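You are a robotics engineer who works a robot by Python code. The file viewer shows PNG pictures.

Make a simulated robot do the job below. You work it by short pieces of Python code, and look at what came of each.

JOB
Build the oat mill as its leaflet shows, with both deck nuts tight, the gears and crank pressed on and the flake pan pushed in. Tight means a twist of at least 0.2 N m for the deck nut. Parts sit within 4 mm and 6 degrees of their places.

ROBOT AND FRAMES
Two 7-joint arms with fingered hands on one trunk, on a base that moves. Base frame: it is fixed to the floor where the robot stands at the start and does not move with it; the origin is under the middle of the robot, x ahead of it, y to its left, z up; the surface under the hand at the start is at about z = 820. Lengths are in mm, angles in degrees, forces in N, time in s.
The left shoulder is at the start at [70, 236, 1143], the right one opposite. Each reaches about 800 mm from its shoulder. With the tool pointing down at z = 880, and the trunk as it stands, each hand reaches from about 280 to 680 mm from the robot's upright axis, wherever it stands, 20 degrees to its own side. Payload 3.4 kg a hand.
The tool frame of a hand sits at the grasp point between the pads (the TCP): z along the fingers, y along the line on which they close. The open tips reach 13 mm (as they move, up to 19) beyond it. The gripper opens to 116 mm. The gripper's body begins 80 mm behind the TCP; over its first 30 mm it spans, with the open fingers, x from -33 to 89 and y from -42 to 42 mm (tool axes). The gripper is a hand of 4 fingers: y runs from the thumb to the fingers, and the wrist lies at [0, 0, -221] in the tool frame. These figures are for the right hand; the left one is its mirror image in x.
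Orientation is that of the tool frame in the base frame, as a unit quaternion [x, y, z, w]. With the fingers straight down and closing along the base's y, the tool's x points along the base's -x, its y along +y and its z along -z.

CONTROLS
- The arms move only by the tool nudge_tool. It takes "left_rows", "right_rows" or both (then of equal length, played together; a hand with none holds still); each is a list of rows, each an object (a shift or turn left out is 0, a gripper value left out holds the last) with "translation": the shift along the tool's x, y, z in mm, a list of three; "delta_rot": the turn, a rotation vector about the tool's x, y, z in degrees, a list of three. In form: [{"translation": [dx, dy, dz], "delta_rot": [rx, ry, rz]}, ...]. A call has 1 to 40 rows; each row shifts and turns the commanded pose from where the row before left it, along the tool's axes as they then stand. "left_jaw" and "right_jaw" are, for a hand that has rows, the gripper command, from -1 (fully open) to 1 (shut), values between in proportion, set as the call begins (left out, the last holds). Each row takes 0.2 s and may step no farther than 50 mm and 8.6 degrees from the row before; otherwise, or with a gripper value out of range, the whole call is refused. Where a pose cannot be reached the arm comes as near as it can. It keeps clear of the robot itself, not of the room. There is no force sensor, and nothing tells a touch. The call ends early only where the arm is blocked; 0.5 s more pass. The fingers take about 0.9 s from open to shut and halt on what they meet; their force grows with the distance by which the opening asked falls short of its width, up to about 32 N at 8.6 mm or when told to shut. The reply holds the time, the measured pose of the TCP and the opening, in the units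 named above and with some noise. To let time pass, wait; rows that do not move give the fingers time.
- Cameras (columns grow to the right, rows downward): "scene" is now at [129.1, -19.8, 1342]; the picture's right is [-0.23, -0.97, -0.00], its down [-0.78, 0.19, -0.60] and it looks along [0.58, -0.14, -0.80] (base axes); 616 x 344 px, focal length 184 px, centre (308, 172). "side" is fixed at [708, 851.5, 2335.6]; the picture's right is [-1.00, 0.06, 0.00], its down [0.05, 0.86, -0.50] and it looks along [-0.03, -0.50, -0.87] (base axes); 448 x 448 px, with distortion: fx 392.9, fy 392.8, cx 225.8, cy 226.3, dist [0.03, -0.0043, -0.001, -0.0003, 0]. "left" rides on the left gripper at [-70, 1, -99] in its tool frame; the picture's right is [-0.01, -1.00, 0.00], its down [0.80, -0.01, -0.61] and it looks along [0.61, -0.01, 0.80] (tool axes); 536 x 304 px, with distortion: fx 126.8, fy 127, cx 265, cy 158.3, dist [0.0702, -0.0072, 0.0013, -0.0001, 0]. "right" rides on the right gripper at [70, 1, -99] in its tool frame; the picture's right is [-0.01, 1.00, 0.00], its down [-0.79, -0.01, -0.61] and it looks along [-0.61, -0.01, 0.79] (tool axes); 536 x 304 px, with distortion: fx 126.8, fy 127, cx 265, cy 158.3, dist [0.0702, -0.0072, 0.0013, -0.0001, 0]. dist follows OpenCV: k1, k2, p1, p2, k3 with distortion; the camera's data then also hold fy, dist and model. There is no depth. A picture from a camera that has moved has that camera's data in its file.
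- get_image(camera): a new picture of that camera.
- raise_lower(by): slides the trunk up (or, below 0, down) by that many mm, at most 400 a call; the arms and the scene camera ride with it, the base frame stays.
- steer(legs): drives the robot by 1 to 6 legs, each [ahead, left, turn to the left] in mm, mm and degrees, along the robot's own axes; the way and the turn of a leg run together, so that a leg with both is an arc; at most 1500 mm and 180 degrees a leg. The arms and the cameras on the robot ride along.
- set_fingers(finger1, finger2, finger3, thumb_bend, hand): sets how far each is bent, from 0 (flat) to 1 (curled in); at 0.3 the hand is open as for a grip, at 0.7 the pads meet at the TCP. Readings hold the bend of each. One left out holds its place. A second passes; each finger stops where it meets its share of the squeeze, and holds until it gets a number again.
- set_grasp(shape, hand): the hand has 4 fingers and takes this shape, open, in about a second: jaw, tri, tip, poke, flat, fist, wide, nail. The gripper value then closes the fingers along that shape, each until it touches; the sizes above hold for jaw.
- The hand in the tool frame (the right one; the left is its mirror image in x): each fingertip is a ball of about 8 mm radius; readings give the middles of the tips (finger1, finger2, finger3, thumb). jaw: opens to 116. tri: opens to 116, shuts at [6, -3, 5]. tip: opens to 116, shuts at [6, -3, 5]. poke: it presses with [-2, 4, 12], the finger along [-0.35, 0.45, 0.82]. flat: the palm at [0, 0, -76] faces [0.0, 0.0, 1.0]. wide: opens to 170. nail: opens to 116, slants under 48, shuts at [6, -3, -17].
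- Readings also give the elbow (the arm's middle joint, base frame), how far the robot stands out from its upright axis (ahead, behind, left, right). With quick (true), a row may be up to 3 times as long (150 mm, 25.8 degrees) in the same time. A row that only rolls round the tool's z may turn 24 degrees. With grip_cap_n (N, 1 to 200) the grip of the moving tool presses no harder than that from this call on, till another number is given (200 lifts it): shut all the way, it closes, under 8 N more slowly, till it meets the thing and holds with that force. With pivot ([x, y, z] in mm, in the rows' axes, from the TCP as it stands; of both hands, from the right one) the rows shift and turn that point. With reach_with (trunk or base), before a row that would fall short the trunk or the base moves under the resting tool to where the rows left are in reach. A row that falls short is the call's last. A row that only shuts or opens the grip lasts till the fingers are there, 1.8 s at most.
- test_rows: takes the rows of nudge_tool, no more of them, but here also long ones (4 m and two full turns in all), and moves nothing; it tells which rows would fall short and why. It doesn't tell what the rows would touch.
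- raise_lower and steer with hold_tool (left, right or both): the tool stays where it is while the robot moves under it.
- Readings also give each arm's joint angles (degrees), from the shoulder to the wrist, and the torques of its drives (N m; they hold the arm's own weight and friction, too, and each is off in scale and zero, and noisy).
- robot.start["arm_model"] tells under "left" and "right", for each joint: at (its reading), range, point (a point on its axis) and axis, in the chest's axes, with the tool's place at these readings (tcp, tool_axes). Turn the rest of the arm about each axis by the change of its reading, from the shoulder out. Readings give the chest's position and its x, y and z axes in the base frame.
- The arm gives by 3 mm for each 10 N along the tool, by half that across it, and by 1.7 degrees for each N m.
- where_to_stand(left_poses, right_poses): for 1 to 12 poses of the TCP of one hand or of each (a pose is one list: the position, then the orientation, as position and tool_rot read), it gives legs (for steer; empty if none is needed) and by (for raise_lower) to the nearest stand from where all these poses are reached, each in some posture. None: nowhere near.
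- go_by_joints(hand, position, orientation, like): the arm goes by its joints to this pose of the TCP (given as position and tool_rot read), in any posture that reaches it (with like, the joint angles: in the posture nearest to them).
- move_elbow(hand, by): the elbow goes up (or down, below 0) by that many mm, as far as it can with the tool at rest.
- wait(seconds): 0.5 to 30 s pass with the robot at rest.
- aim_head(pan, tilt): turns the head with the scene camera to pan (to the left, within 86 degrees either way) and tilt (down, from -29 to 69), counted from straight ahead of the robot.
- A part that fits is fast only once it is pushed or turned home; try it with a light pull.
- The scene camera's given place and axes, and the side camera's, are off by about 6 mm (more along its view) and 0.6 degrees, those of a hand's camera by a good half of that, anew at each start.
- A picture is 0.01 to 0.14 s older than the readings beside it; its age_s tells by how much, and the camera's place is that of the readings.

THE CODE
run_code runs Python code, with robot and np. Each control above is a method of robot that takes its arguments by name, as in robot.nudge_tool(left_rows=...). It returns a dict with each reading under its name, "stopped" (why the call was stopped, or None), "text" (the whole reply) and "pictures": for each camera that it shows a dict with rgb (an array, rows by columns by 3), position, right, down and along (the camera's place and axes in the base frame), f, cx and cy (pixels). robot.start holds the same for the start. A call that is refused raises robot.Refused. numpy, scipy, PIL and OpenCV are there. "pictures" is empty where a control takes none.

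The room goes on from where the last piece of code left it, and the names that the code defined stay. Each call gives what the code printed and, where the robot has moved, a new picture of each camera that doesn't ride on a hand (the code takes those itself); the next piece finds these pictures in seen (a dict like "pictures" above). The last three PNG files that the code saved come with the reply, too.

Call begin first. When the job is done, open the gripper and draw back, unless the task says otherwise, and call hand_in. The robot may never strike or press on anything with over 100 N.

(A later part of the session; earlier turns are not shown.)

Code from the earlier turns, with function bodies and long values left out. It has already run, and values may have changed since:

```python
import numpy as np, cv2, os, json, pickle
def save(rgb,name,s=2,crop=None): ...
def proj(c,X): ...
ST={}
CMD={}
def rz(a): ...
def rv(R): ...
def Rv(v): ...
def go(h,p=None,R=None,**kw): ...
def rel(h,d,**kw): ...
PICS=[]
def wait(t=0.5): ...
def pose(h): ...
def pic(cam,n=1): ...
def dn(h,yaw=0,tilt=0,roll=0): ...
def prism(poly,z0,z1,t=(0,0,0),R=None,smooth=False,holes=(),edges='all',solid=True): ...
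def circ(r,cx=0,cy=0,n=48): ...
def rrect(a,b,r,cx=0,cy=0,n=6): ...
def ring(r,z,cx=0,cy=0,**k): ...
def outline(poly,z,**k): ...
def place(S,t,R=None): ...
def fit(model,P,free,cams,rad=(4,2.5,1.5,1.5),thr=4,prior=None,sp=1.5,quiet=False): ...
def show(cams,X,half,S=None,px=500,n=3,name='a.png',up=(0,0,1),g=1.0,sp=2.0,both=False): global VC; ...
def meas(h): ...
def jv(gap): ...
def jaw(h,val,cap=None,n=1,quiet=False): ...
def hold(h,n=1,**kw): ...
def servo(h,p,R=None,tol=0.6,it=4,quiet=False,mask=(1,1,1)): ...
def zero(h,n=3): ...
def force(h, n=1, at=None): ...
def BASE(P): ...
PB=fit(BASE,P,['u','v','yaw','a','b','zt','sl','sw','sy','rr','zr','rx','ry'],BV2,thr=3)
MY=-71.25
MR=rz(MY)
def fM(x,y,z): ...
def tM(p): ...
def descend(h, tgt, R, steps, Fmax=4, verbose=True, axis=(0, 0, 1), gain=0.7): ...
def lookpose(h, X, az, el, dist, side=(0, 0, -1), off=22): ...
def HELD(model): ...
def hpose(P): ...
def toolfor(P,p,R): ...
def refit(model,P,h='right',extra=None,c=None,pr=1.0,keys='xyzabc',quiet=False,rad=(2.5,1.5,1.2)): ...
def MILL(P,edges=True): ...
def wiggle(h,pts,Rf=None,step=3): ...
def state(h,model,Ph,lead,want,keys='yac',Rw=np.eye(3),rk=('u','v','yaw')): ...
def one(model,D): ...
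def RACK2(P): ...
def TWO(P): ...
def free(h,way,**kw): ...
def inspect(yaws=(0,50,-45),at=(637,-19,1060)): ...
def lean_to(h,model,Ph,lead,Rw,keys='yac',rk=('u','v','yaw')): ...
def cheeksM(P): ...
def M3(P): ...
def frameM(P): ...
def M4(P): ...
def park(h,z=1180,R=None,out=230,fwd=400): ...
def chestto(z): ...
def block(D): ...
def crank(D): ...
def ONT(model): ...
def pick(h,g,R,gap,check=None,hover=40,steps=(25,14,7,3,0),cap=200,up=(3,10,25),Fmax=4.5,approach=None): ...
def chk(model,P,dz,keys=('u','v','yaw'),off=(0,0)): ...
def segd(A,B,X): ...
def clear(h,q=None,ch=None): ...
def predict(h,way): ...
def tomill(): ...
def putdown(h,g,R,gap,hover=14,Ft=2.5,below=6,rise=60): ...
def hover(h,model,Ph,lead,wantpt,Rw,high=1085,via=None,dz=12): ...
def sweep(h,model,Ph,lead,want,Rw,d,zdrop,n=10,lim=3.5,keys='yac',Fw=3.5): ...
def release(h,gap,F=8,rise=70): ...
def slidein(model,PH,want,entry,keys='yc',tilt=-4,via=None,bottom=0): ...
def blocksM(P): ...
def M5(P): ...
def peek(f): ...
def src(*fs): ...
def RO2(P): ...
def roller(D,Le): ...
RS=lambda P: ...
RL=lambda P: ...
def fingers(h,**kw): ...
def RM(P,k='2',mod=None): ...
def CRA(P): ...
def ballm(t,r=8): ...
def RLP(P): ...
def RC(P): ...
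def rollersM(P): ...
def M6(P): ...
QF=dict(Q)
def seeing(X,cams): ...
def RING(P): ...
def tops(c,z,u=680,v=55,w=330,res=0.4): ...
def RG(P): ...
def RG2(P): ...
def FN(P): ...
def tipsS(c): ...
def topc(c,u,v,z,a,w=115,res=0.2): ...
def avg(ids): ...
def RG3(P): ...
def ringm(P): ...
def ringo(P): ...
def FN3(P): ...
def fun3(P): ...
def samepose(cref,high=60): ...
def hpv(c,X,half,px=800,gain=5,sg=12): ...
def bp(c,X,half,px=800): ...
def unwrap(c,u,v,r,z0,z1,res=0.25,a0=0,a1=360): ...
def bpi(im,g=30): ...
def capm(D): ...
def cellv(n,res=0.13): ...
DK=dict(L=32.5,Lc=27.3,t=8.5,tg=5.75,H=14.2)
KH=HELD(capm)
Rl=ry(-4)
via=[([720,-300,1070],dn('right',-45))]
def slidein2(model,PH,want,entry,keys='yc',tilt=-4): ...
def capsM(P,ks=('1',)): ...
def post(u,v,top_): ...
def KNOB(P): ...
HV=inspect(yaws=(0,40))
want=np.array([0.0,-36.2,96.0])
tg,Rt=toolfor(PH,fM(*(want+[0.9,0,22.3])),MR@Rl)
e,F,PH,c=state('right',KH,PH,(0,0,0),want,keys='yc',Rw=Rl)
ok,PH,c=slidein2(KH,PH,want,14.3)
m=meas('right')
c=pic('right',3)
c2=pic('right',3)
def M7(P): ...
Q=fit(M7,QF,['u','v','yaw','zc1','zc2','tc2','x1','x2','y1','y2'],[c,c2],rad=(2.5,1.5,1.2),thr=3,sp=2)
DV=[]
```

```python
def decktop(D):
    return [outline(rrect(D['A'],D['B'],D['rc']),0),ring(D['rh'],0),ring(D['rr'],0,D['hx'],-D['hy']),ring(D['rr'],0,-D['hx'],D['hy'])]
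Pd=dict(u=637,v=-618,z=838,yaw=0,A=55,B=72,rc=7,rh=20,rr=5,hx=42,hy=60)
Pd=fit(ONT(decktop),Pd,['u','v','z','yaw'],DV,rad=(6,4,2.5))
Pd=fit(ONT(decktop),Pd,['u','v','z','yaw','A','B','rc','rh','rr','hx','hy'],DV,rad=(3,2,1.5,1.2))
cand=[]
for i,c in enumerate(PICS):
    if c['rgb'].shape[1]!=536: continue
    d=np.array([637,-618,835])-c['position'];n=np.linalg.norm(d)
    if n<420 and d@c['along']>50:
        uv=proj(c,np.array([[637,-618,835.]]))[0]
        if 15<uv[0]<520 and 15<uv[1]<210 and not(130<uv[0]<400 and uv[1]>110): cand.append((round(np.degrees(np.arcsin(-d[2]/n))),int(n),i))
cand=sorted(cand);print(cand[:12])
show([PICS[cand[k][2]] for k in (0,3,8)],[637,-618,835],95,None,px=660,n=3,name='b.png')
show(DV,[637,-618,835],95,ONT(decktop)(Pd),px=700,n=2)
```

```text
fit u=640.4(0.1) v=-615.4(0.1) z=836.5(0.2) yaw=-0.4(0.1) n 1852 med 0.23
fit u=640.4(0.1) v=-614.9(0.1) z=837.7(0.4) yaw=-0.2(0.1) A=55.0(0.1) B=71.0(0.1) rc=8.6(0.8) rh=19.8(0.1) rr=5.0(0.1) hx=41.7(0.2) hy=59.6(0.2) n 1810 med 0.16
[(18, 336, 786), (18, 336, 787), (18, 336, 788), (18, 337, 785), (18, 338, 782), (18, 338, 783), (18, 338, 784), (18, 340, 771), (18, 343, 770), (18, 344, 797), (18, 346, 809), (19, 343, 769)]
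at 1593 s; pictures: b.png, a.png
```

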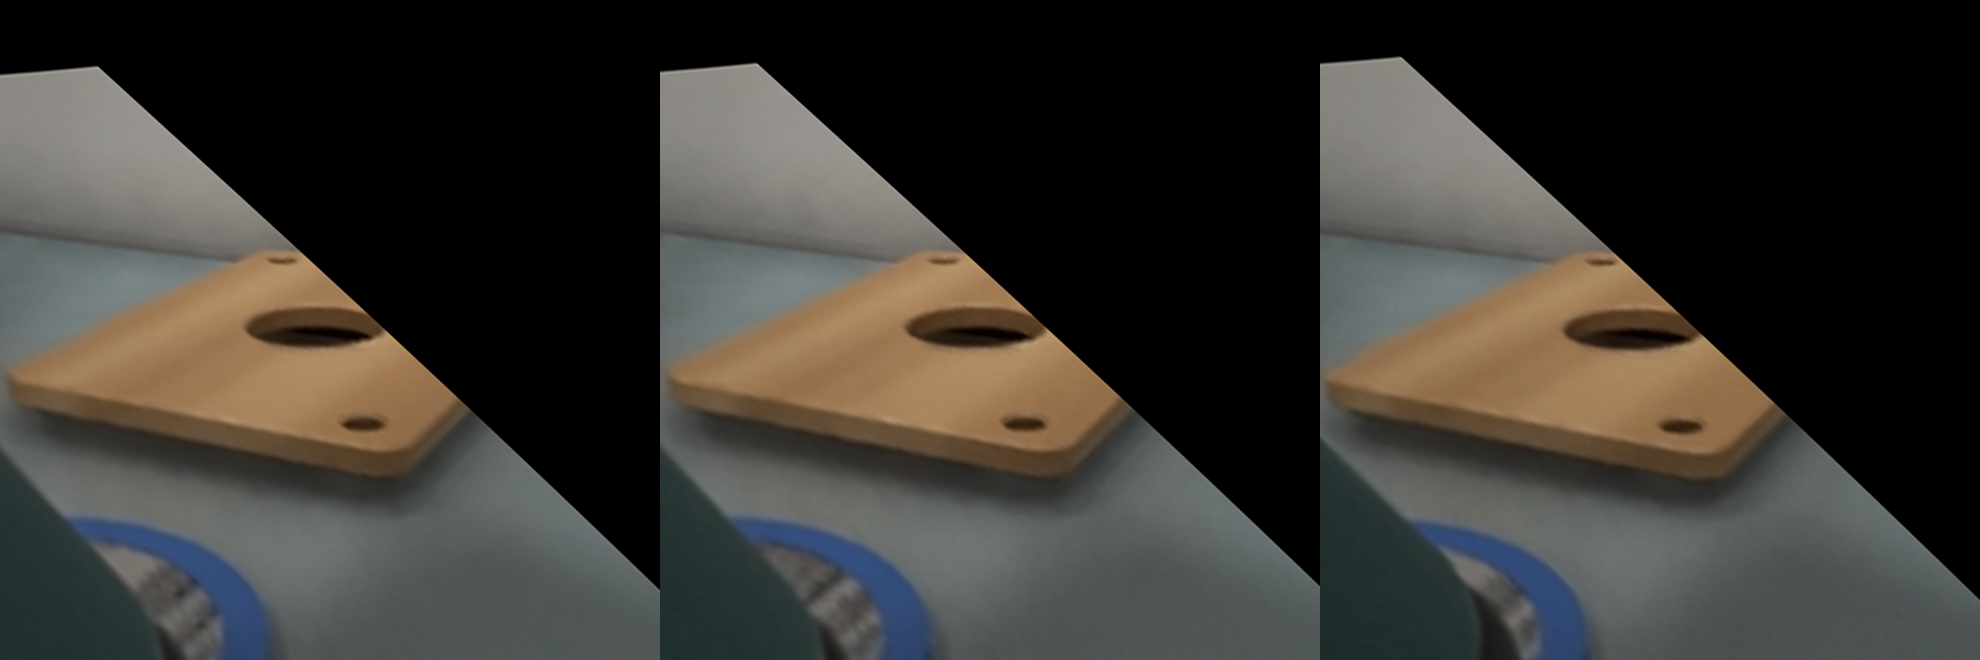

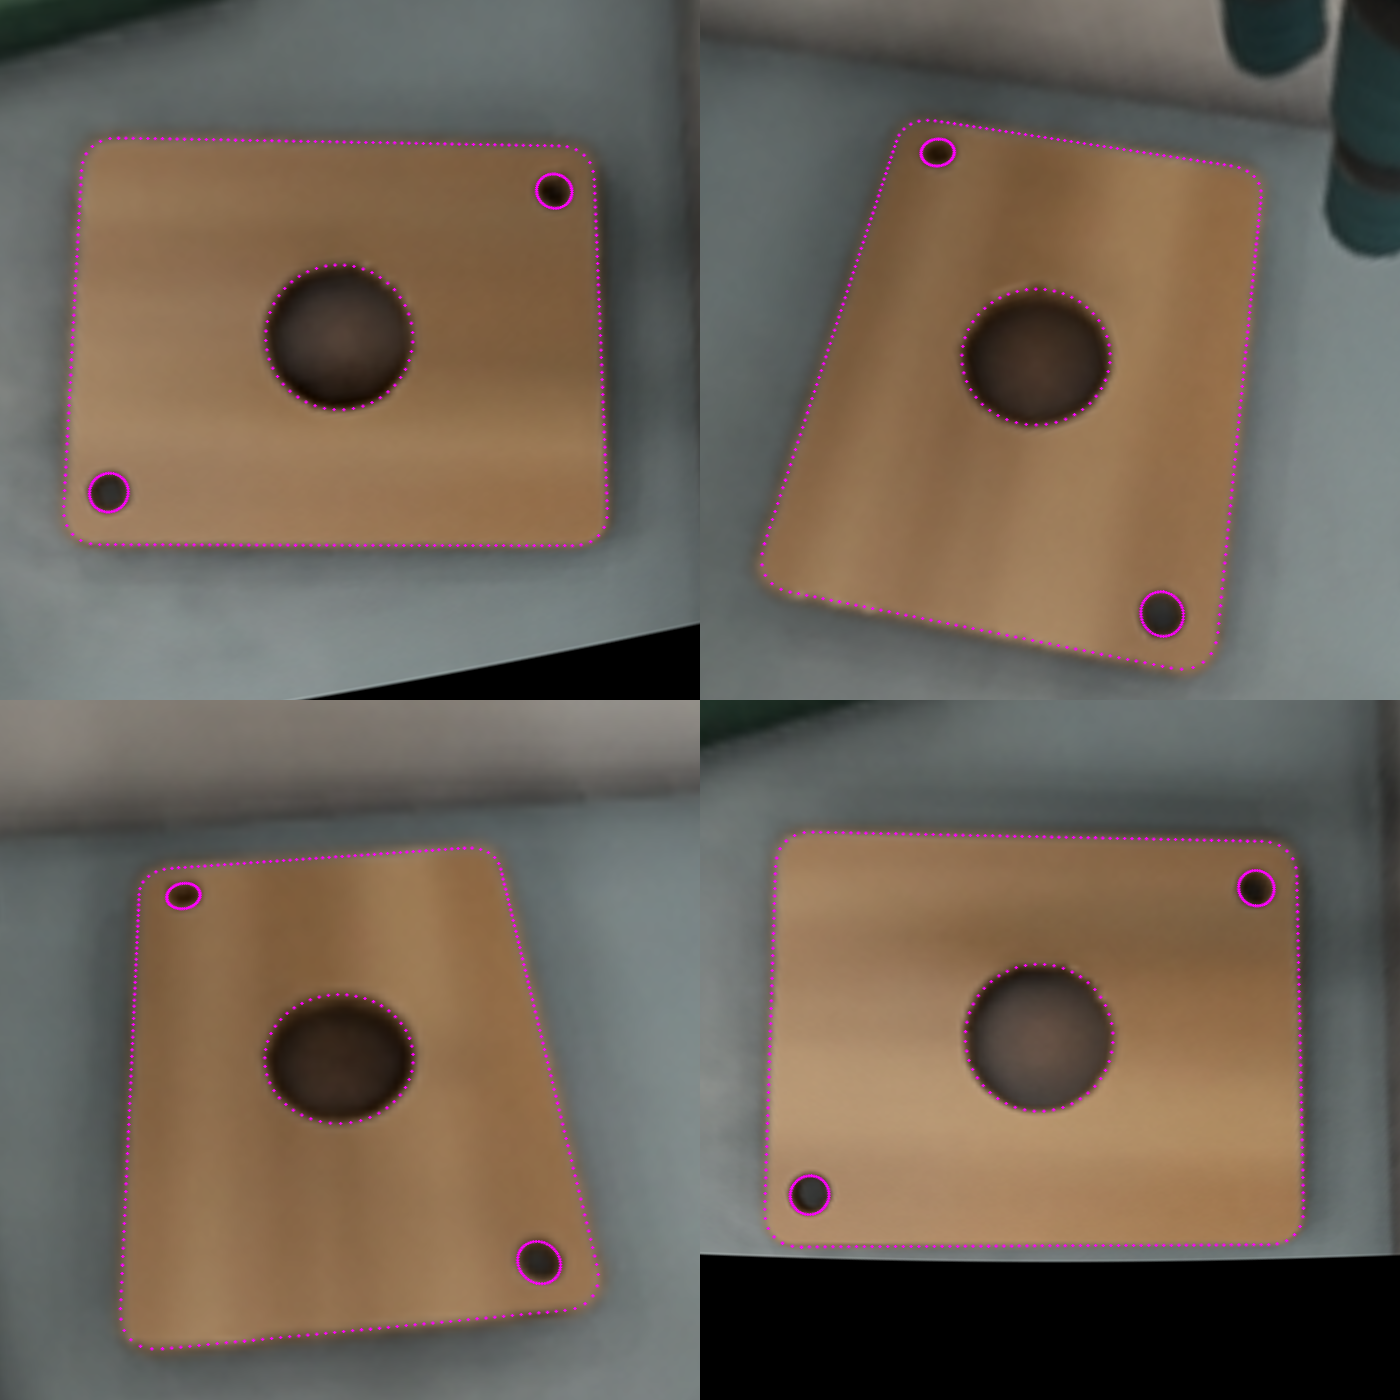

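```python
DD={k:Pd[k] for k in('A','B','rc','rh','rr','hx','hy')};DD.update(hx=42,hy=60,T=6)
R=dn('right',-90+Pd['yaw']);g=np.array([Pd['u'],Pd['v'],838.3])
way=[([645,-600,935],dn('right',-45)),(g+[0,0,70],R),(g+[0,0,40],R)];predict('right',way+[(g,R)])
free('right',way,jaw=-1,cap=200,step=25);servo('right',g+[0,0,30],R,tol=0.9);c=pic('right',2)
Q=fit(ONT(decktop),Pd,['u','v','yaw'],[c],rad=(3,2,1.5));g[:2]=(g[:2]+[Q['u'],Q['v']])/2;zero('right')
ok=descend('right',g,R,[21,15,10,5,2,0],Fmax=4.5);assert ok
m=servo('right',g,R,tol=0.6,it=3);print(force('right'),clear('right'))
jaw('right',1,cap=7,n=3);jaw('right',1,cap=20,n=2);print(force('right'))
m=meas('right');print(descend('right',m[0],R,[3,8],Fmax=8,verbose=True))
DH=HELD(decktop);PH=dict(Pd,x=0,y=0,z=m[0][2]-837.5,a=0,b=0,c=0,R0=dn('right',-90).T)
c=pic('right',2);PH=refit(DH,PH,c=c,keys='xyzabc',pr=2)
hold('right',8);c=pic('right',2);PH=refit(DH,PH,c=c,keys='xyzabc',pr=2);print(ST['right_fingertips'])
show([c],c['tcp'][0]+[0,20,-3],110,place(DH(PH),*c['tcp']),px=800,n=1)
```

```text
predict True [  63.   95. -145.   83.  140.  -12.  -15.] {'up': 217, 'el': 220, 'fore': 146, 'hand': 155, 'cam': 118, 'wall': 42}
servo right [ 641.7 -615.4  868.5] e [-1.4  0.4 -0.2] [ 0.2  0.1 -0. ] n 4
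fit u=641.6(0.1) v=-615.5(0.1) yaw=-0.2(0.1) n 455 med 0.15
 s 21 e [ 0.3  0.4 21.9] F [-0.5  0.7  4.8]
 force stop [-0.5  0.7  4.8]
Traceback (most recent call last):
  File "code181", line 6, in <module>
    ok=descend('right',g,R,[21,15,10,5,2,0],Fmax=4.5);assert ok
                                                             ^^
AssertionError
at 1601 s; pictures: scene, side
```

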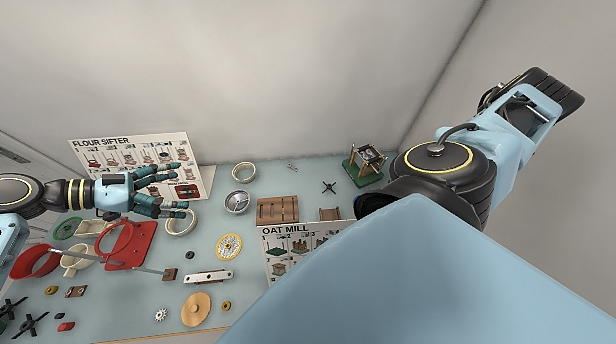

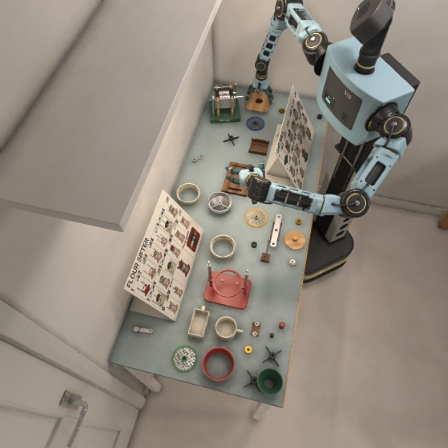

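```python
print(ST['right_joint angles'],clear('right'));zero('right')
ok=descend('right',g,R,[16,11,7,3,0],Fmax=5.5);print(ST['right_joint angles'],clear('right'));assert ok
m=servo('right',g,R,tol=0.6,it=3);print(force('right'),clear('right'))
jaw('right',1,cap=7,n=3);jaw('right',1,cap=20,n=2);print(force('right'))
m=meas('right');zero('right');print(descend('right',m[0],R,[3,8],Fmax=9,verbose=True))
DH=HELD(decktop);PH=dict(Pd,x=0,y=0,z=m[0][2]-837.5,a=0,b=0,c=0,R0=dn('right',-90).T)
c=pic('right',2);PH=refit(DH,PH,c=c,keys='xyzabc',pr=2)
hold('right',8);c=pic('right',2);PH=refit(DH,PH,c=c,keys='xyzabc',pr=2);print(ST['right_fingertips'])
show([c],c['tcp'][0]+[0,20,-3],110,place(DH(PH),*c['tcp']),px=800,n=1)
```

```text
[60.0, 100.8, -137.9, 87.2, 122.2, -14.7, -1.2] {'up': 229, 'el': 236, 'fore': 149, 'hand': 157, 'cam': 190, 'wall': 60}
 s 16 e [ 0.1 -1.3 14.9] F [-0.3  0.4  2.1]
 s 11 e [-0.1  0.9 11.6] F [-0.3  0.4  1.9]
 s 7 e [-1.3 -0.8  6.8] F [-0.3  1.2  4.2]
 s 3 e [ 0.3 -0.7  3.4] F [-0.6  0.7  6.1]
 force stop [-0.6  0.7  6.1]
[63.3, 96.5, -144.6, 83.7, 135.3, -12.7, -11.4] {'up': 216, 'el': 221, 'fore': 146, 'hand': 161, 'cam': 201, 'wall': 59}
Traceback (most recent call last):
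  File "code182", line 2, in <module>
    ok=descend('right',g,R,[16,11,7,3,0],Fmax=5.5);print(ST['right_joint angles'],clear('right'));assert ok
                                                                                                         ^^
AssertionError
at 1604 s; pictures: scene, side
```

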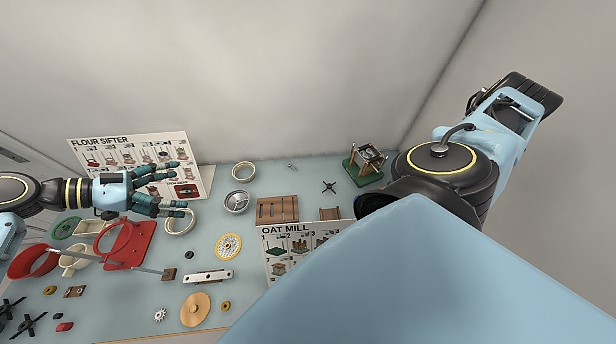

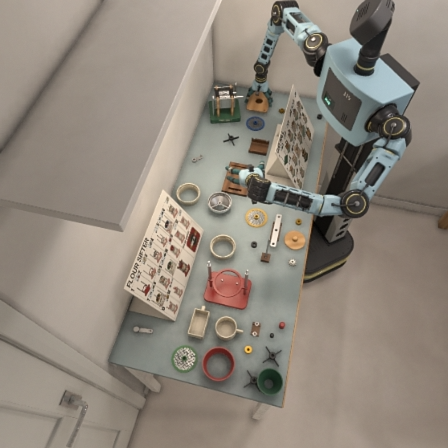

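```python
c=pic('right',3);Q=fit(ONT(decktop),Pd,['u','v','yaw'],[c],rad=(3,2,1.5))
print(ST['right_fingertips'],c['tcp'][0]-g,CMD['right'][0]-c['tcp'][0]);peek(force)
print([ (j['range']) for j in robot.start['arm_model']['right']['joints']] if 'joints' in robot.start['arm_model']['right'] else robot.start['arm_model']['right'].keys())
save(c['rgb'],'a.png',3)
```

```text
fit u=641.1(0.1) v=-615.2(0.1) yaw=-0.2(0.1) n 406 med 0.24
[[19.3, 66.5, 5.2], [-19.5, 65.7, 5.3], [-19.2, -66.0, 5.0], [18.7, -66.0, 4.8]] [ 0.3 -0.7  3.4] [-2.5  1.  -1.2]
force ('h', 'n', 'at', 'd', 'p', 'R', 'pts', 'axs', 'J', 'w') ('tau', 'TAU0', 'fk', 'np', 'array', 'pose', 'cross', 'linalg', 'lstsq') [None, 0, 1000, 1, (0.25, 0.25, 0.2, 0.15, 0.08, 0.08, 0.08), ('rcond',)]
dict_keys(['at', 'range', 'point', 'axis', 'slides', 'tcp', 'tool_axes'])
at 1604 s; pictures: a.png
```

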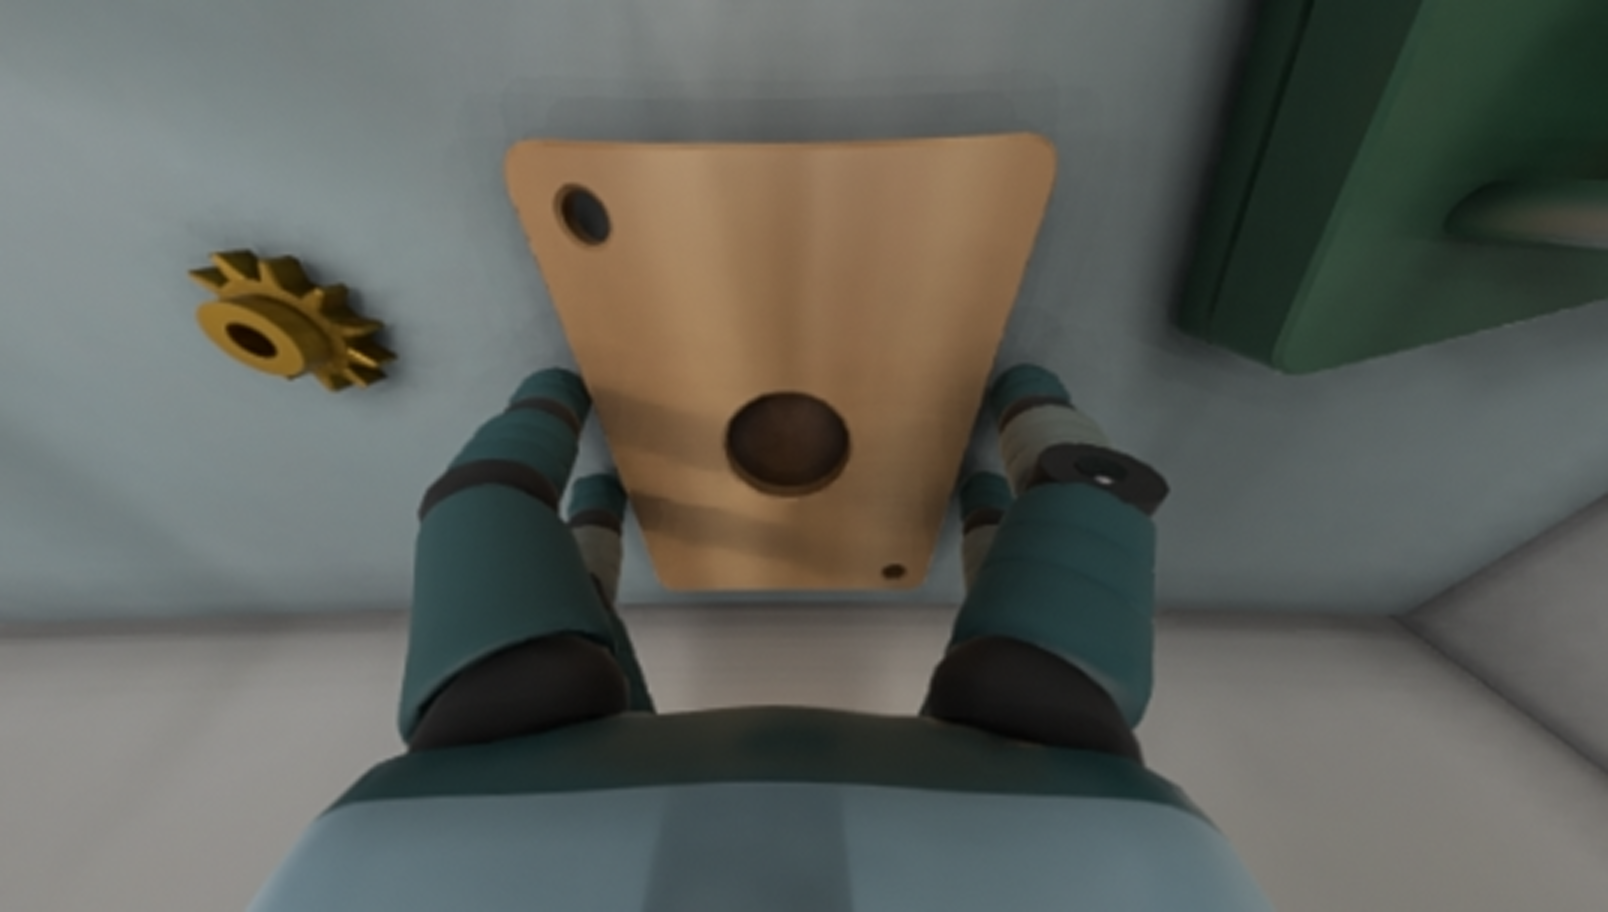

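```python
g[:2]=[641.2,-615.2];zero('right')
m=servo('right',g,R,tol=0.6,it=4);print(force('right'),ST['right_joint angles'])
jaw('right',1,cap=7,n=3);jaw('right',1,cap=20,n=2);print(force('right'))
m=meas('right');zero('right');print(descend('right',m[0],R,[3,8],Fmax=11,verbose=True))
DH=HELD(decktop);PH=dict(Pd,x=0,y=0,z=m[0][2]-837.5,a=0,b=0,c=0,R0=dn('right',-90).T)
c=pic('right',2);PH=refit(DH,PH,c=c,keys='xyzabc',pr=2)
hold('right',8);c=pic('right',2);PH=refit(DH,PH,c=c,keys='xyzabc',pr=2);print(ST['right_fingertips'])
show([c],c['tcp'][0]+[0,20,-3],110,place(DH(PH),*c['tcp']),px=800,n=1)
```

```text
servo right [ 641.4 -615.6  837.9] e [-0.2  0.4  0.4] [-0.2 -0.1  0.1] n 4
[0.2 0.  0. ] [64.7, 95.6, -146.8, 82.9, 141.2, -12.4, -16.5]
right jaw 1 gap 110.4 tips [[18.3, 62.0, 4.2], [-18.7, 63.3, 5.0], [-19.8, -62.9, 4.8], [18.6, -61.9, 5.2]]
right jaw 1 gap 109.9 tips [[18.3, 62.0, 4.2], [-18.5, 61.9, 6.1], [-18.9, -61.4, 6.0], [18.1, -60.7, 4.6]]
[-0.1  0.2  1.1]
 s 3 e [ 0.8 -0.2  1.8] F [ 1.1 -0.8 -7.5]
 s 8 e [0.1 1.  8.8] F [  1.5  -1.  -10.6]
True
fit x=-0.2(0.1) y=0.8(0.2) z=1.7(0.2) a=0.1(0.3) b=-0.5(0.2) c=0.1(0.1) n 405 med 0.16
fit x=-0.2(0.1) y=0.8(0.2) z=1.7(0.2) a=0.1(0.3) b=-0.5(0.2) c=0.1(0.1) n 407 med 0.15
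[[18.3, 62.0, 4.2], [-18.5, 61.9, 6.1], [-18.6, -61.4, 6.3], [18.1, -60.7, 4.6]]
at 1614 s; pictures: scene, side, a.png
```

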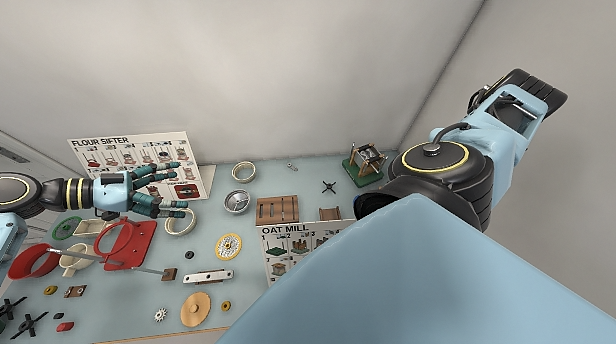

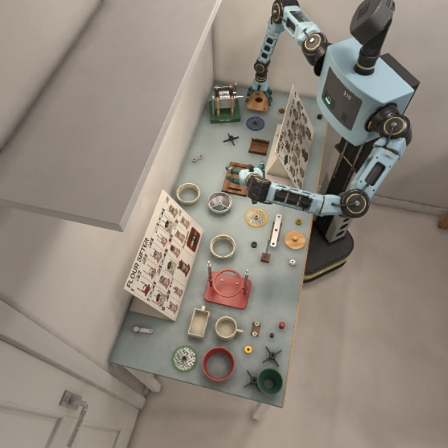

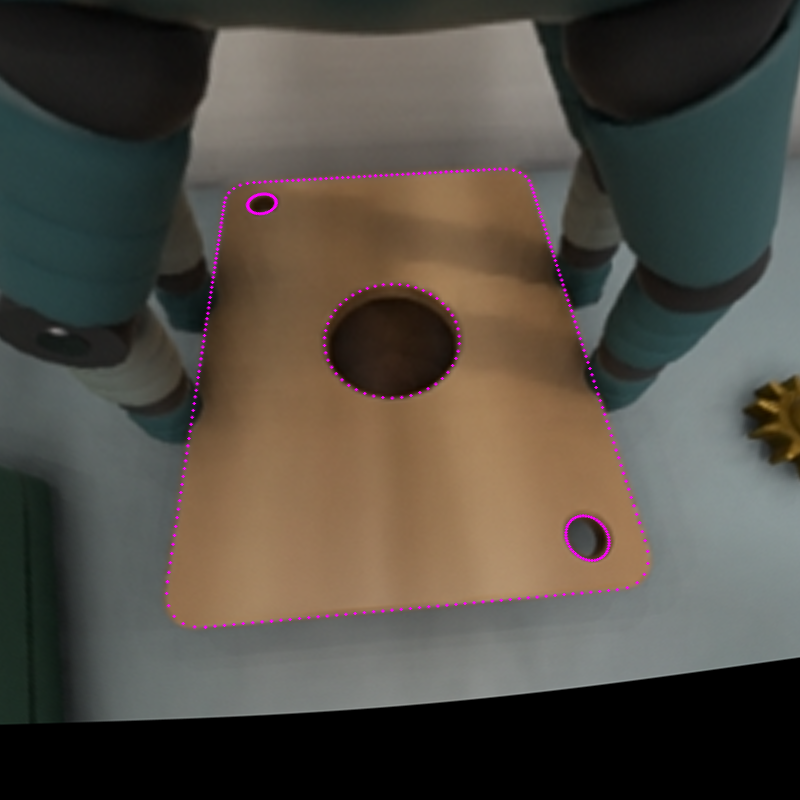

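```python
Rw=rz(180);want=np.array([0,0,116.3])
tg,Rt=toolfor(PH,fM(0,0,150),MR@Rw)
p0=pose('right')[0]
way=[(p0+[0,5,60],R),([660,-570,1025],R),([700,-530,1030],dn('right',-35)),(np.r_[tg[:2]+[-10,0],1030],Rt)]
predict('right',way+[(tg,Rt)])
free('right',way,step=20,ang=5);print(clear('right'),ST['right_joint angles'])
c=pic('right',2);PH=refit(DH,PH,c=c,keys='xyzabc')
tg,Rt=toolfor(PH,fM(0,0,150),MR@Rw)
free('right',[(tg+[0,0,4],Rt)],step=12);servo('right',tg,Rt,tol=1.0);zero('right')
def decksolid(D): return [prism(rrect(D['A'],D['B'],D['rc']),-D.get('T',6),0,holes=[circ(D['rh']),circ(D['rr'],D['hx'],-D['hy']),circ(D['rr'],-D['hx'],D['hy'])],edges='top')]
PH['T']=6;DS=HELD(decksolid)
c=pic('right',3)
show([c],fM(0,-35,140),95,MILL(PB)+place(DS(PH),*c['tcp']),px=900,n=1,both=True)
```

```text
predict True [ 48. 102. -84.  88. 101. -56. -86.] {'up': 233, 'el': 251, 'fore': 154, 'hand': 155, 'cam': 153, 'wall': 58}
{'up': 235, 'el': 276, 'fore': 274, 'hand': 274, 'cam': 233, 'wall': 74} [42.3, 107.5, -77.4, 94.0, 103.0, -56.5, -84.8]
fit x=-0.2(0.1) y=1.1(0.2) z=2.2(0.1) a=0.3(0.4) b=-0.9(0.2) c=0.2(0.1) n 398 med 0.18
servo right [ 804.6 -500.8 1002.5] e [-0.5  0.4 -0.3] [ 0.1  0.1 -0.1] n 1
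at 1624 s; pictures: scene, side, a.png
```

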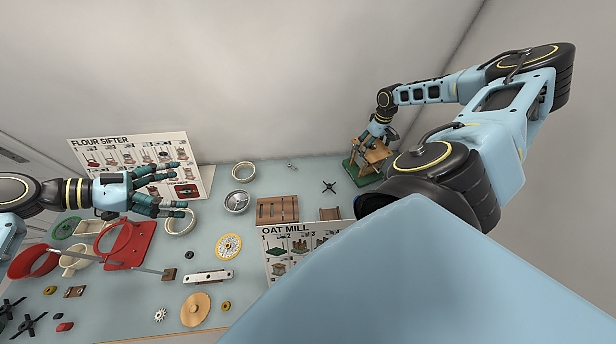

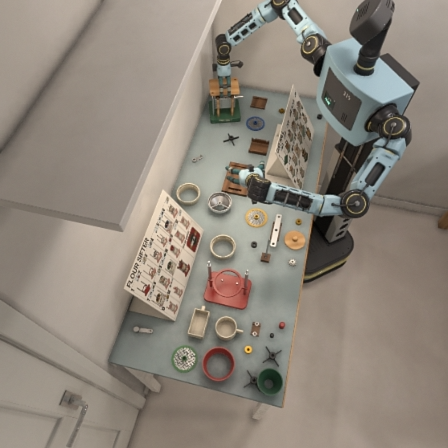

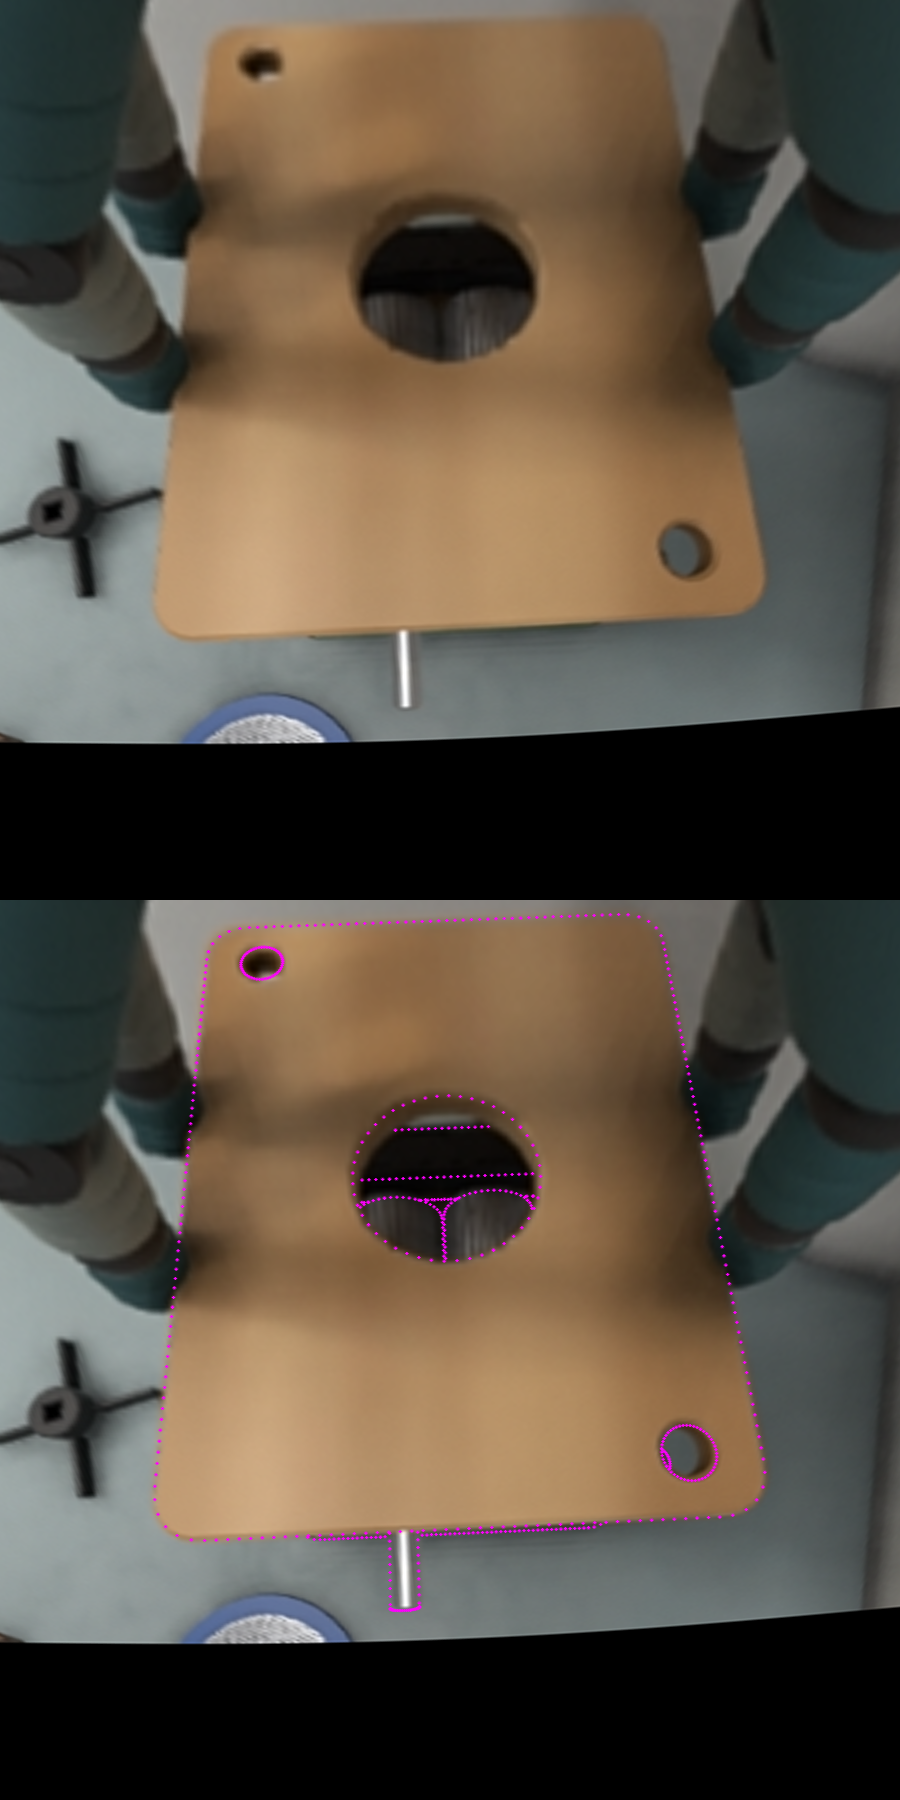

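```python
def dstate(PH,n=3):
    c=pic('right',n);PH=refit(DH,PH,c=c,keys='xyzabc',quiet=True);t,Rh=hpose(PH);p,Rt=c['tcp']
    o=tM(p+Rt@t);Ro=MR.T@Rt@Rh@Rw.T
    print('deck',o.round(1),'rot',rv(Ro).round(1),'F',(force('right')@MR).round(1));return o,Ro,PH,c
tg,Rt=toolfor(PH,fM(0,0,141.8),MR@Rw);servo('right',tg,Rt,tol=0.5,it=5);zero('right')
o,Ro,PH,c=dstate(PH)
S=MILL(PB)+place(DS(PH),*c['tcp'])
show([c],fM(42,-60,137),14,S,px=500,n=1,both=True,sp=1.0,name='a.png');show([c],fM(-42,60,137),14,S,px=500,n=1,both=True,sp=1.0,name='b.png')
```

```text
servo right [ 803.9 -500.9  993.5] e [0.2 0.5 0.5] [ 0.  -0.1 -0. ] n 5
deck [  0.4  -0.3 141.1] rot [-0.  -0.1 -0.1] F [-0.   0.1 -0.6]
at 1628 s; pictures: scene, side, a.png, b.png
```

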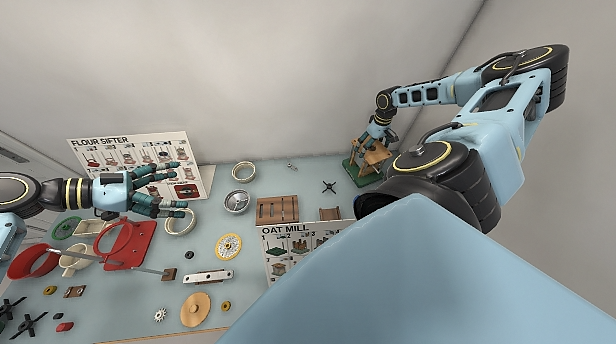

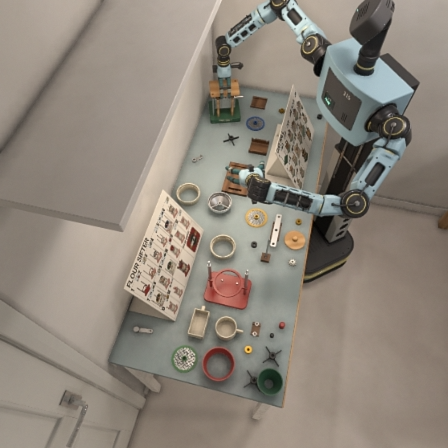

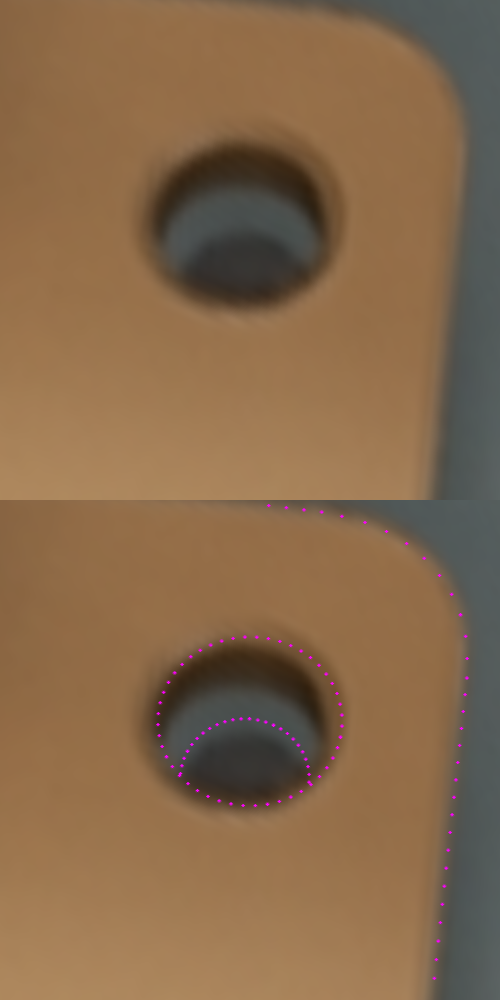

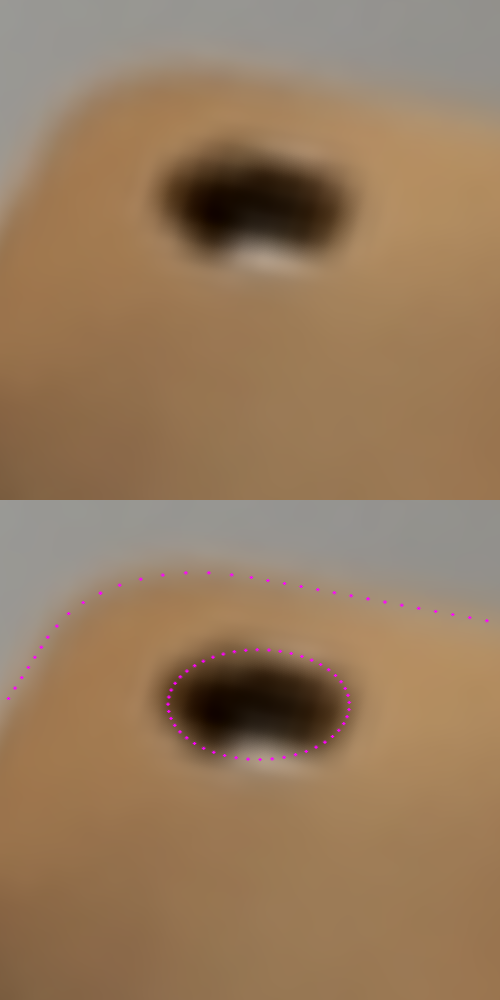

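```python
def dstep(o,Ro,want,g=0.6):
    e=np.array(want,float)-o;w=-rv(Ro)*0.4
    go('right',CMD['right'][0]+MR@np.array([g*e[0],g*e[1],np.clip(e[2],-4,4)]),MR@Rv(w)@MR.T@CMD['right'][1],step=3,tol=20)
for zt_ in (140,138.5,137,135.5,134,132,129.5,126.5,123.5,120.5,118.5,117,116,115):
    dstep(o,Ro,(-0.1,0.0,zt_));o,Ro,PH,c=dstate(PH,2);F=force('right')
    if F[2]>4 or np.abs(rv(Ro)[:2]).max()>2: print('stop');break
S=MILL(PB)+place(DS(PH),*c['tcp'])
show([c],fM(0,-20,125),95,None,px=800,n=1)
```

```text
deck [  0.1   0.6 141.6] rot [-0.  -0.1 -0.1] F [ 0.1 -0.3  0.7]
deck [  0.2  -0.7 138.4] rot [-0.1 -0.1 -0. ] F [-0.1 -0.2  0.6]
deck [ -0.1  -0.7 136.9] rot [-0.  -0.3 -0.1] F [-0.8 -0.7  1.3]
deck [ -0.8   0.3 135.2] rot [-0.3 -0.3 -0.1] F [ 0.1 -1.7  0.2]
deck [ -0.8   0.4 134.6] rot [-0.1  0.5 -0.1] F [-0.1 -2.4  1.9]
deck [ -1.   -0.  130.7] rot [ 0.3  0.2 -0.2] F [-0.4 -2.5  1.9]
deck [ -0.2   0.4 129.3] rot [ 0.4  0.3 -0.2] F [-1.5 -1.8  1.5]
deck [  0.5  -0.1 127.3] rot [-0.6  0.3 -0.2] F [-2.5 -1.1  0.4]
deck [  0.9   0.6 123.5] rot [-0.4  0.5 -0.2] F [-1.6 -0.9  1.4]
deck [  0.5  -0.4 120. ] rot [-0.5 -0.1  0. ] F [-0.8 -2.1  1.2]
deck [  0.4   1.1 119. ] rot [-0.3 -0.2 -0.1] F [-0.3 -1.6  0.9]
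deck [  0.    1.  118.9] rot [-0.2 -0.2  0.1] F [ 1.2 -1.2  5.9]
stop
at 1634 s; pictures: scene, side, a.png
```

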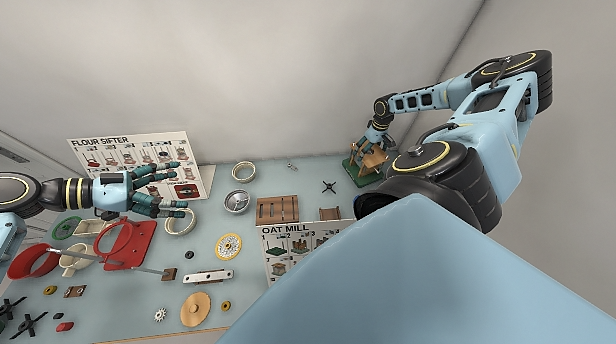

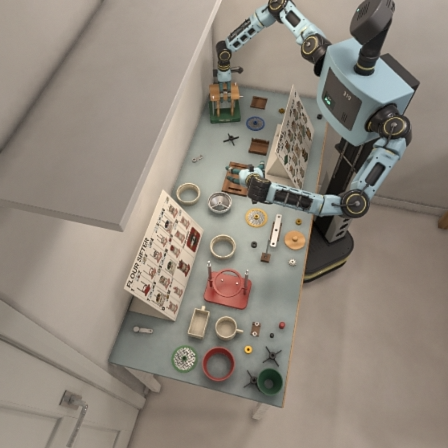

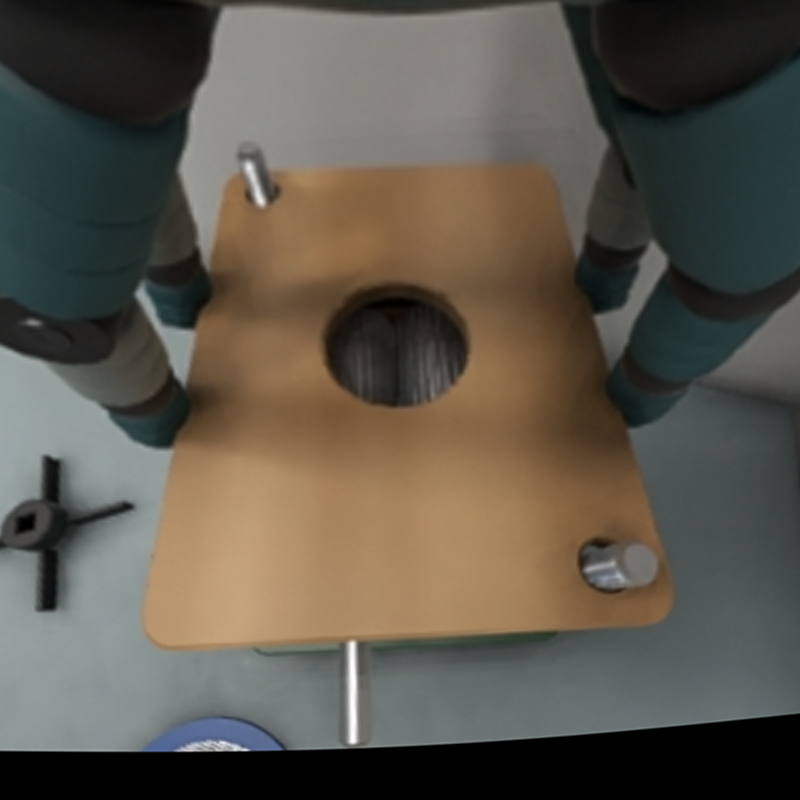

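```python
wiggle('right',[(0,-0.3,1.2)]);jaw('right',-1,cap=200,n=3)
m=meas('right');descend('right',m[0],m[1],[6,16,32],Fmax=9,verbose=False);rel('right',(0,0,35),step=20);wait();W=[pic('right',3)]
for az,el,d in ((108.75,14,190),(150,12,200)):
    pp,Rr=lookpose('right',fM(0,0,112),az,el,d,side=(0,0,-1),off=22)
    print(pp.round(0),Rr[:,2].round(2));predict('right',[(pp+[0,0,90],Rr),(pp,Rr)])
```

```text
right jaw -1 gap 114.4 tips [[19.5, 64.3, 5.2], [-19.2, 65.5, 4.5], [-19.4, -64.1, 5.7], [18.9, -64.2, 4.5]]
[ 779. -437. 1019.] [ 0.3 -0.8 -0.5]
predict True [  95.   64. -143.  102.   55.  -99.   72.] {'up': 214, 'el': 219, 'fore': 198, 'hand': 196, 'cam': 200, 'wall': 73}
[ 734. -462. 1019.] [ 0.8 -0.4 -0.5]
predict True [  61.   94. -125.  130.   -6.  -93.   56.] {'up': 217, 'el': 222, 'fore': 51, 'hand': 48, 'cam': 131, 'wall': 50}
at 1640 s; pictures: scene, side
```

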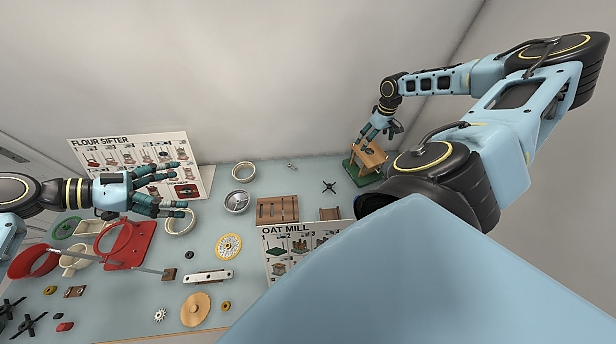

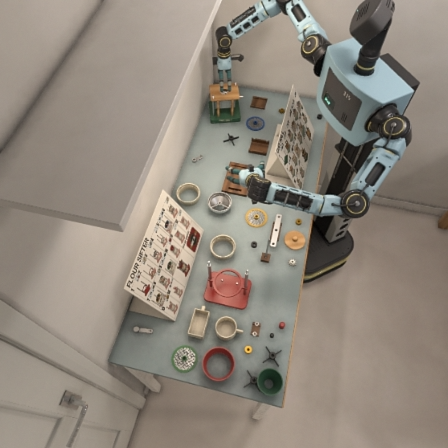

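```python
import inspect as _ins
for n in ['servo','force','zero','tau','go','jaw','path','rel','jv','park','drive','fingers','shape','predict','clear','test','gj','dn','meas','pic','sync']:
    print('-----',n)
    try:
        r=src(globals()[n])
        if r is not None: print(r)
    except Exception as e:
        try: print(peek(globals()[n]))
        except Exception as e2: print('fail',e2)
try:
    r=cellv(8); print(type(r))
    if isinstance(r,np.ndarray): save(r,'c8.png')
except Exception as e: print('cell',e)
```

```text
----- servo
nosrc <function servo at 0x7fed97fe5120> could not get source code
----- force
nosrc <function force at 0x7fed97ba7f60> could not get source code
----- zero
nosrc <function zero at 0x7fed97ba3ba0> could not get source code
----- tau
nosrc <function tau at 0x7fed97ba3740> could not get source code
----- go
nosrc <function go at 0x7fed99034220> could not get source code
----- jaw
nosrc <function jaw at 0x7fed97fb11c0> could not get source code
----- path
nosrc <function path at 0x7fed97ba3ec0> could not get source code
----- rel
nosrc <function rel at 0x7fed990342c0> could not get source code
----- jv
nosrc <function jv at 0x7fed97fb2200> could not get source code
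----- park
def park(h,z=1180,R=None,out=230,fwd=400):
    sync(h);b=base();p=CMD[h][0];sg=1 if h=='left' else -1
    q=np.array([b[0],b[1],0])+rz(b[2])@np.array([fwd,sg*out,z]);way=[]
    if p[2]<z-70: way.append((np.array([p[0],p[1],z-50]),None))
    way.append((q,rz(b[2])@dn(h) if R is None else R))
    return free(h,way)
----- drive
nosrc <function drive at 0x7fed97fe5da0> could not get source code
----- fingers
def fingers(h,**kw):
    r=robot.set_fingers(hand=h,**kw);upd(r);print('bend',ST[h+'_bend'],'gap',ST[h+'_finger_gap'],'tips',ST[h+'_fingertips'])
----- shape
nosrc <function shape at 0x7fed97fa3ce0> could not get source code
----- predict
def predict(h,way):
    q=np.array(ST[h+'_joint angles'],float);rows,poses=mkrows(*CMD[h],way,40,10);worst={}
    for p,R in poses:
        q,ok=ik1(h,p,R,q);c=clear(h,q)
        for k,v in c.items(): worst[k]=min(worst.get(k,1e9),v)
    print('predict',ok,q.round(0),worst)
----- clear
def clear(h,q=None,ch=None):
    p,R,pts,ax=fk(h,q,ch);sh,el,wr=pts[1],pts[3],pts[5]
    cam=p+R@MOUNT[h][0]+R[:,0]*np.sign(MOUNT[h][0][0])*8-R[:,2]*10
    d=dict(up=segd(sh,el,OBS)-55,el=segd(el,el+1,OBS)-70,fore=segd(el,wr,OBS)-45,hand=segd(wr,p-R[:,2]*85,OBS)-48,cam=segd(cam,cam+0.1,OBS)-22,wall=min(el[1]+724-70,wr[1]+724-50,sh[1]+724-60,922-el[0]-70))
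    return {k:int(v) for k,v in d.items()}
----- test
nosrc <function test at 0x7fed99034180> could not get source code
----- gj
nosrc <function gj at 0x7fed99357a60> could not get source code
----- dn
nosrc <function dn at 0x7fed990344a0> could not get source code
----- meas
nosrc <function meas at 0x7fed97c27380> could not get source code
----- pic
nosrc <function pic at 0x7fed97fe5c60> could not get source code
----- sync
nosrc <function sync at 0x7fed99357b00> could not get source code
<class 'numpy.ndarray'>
at 1640 s; pictures: c8.png
```

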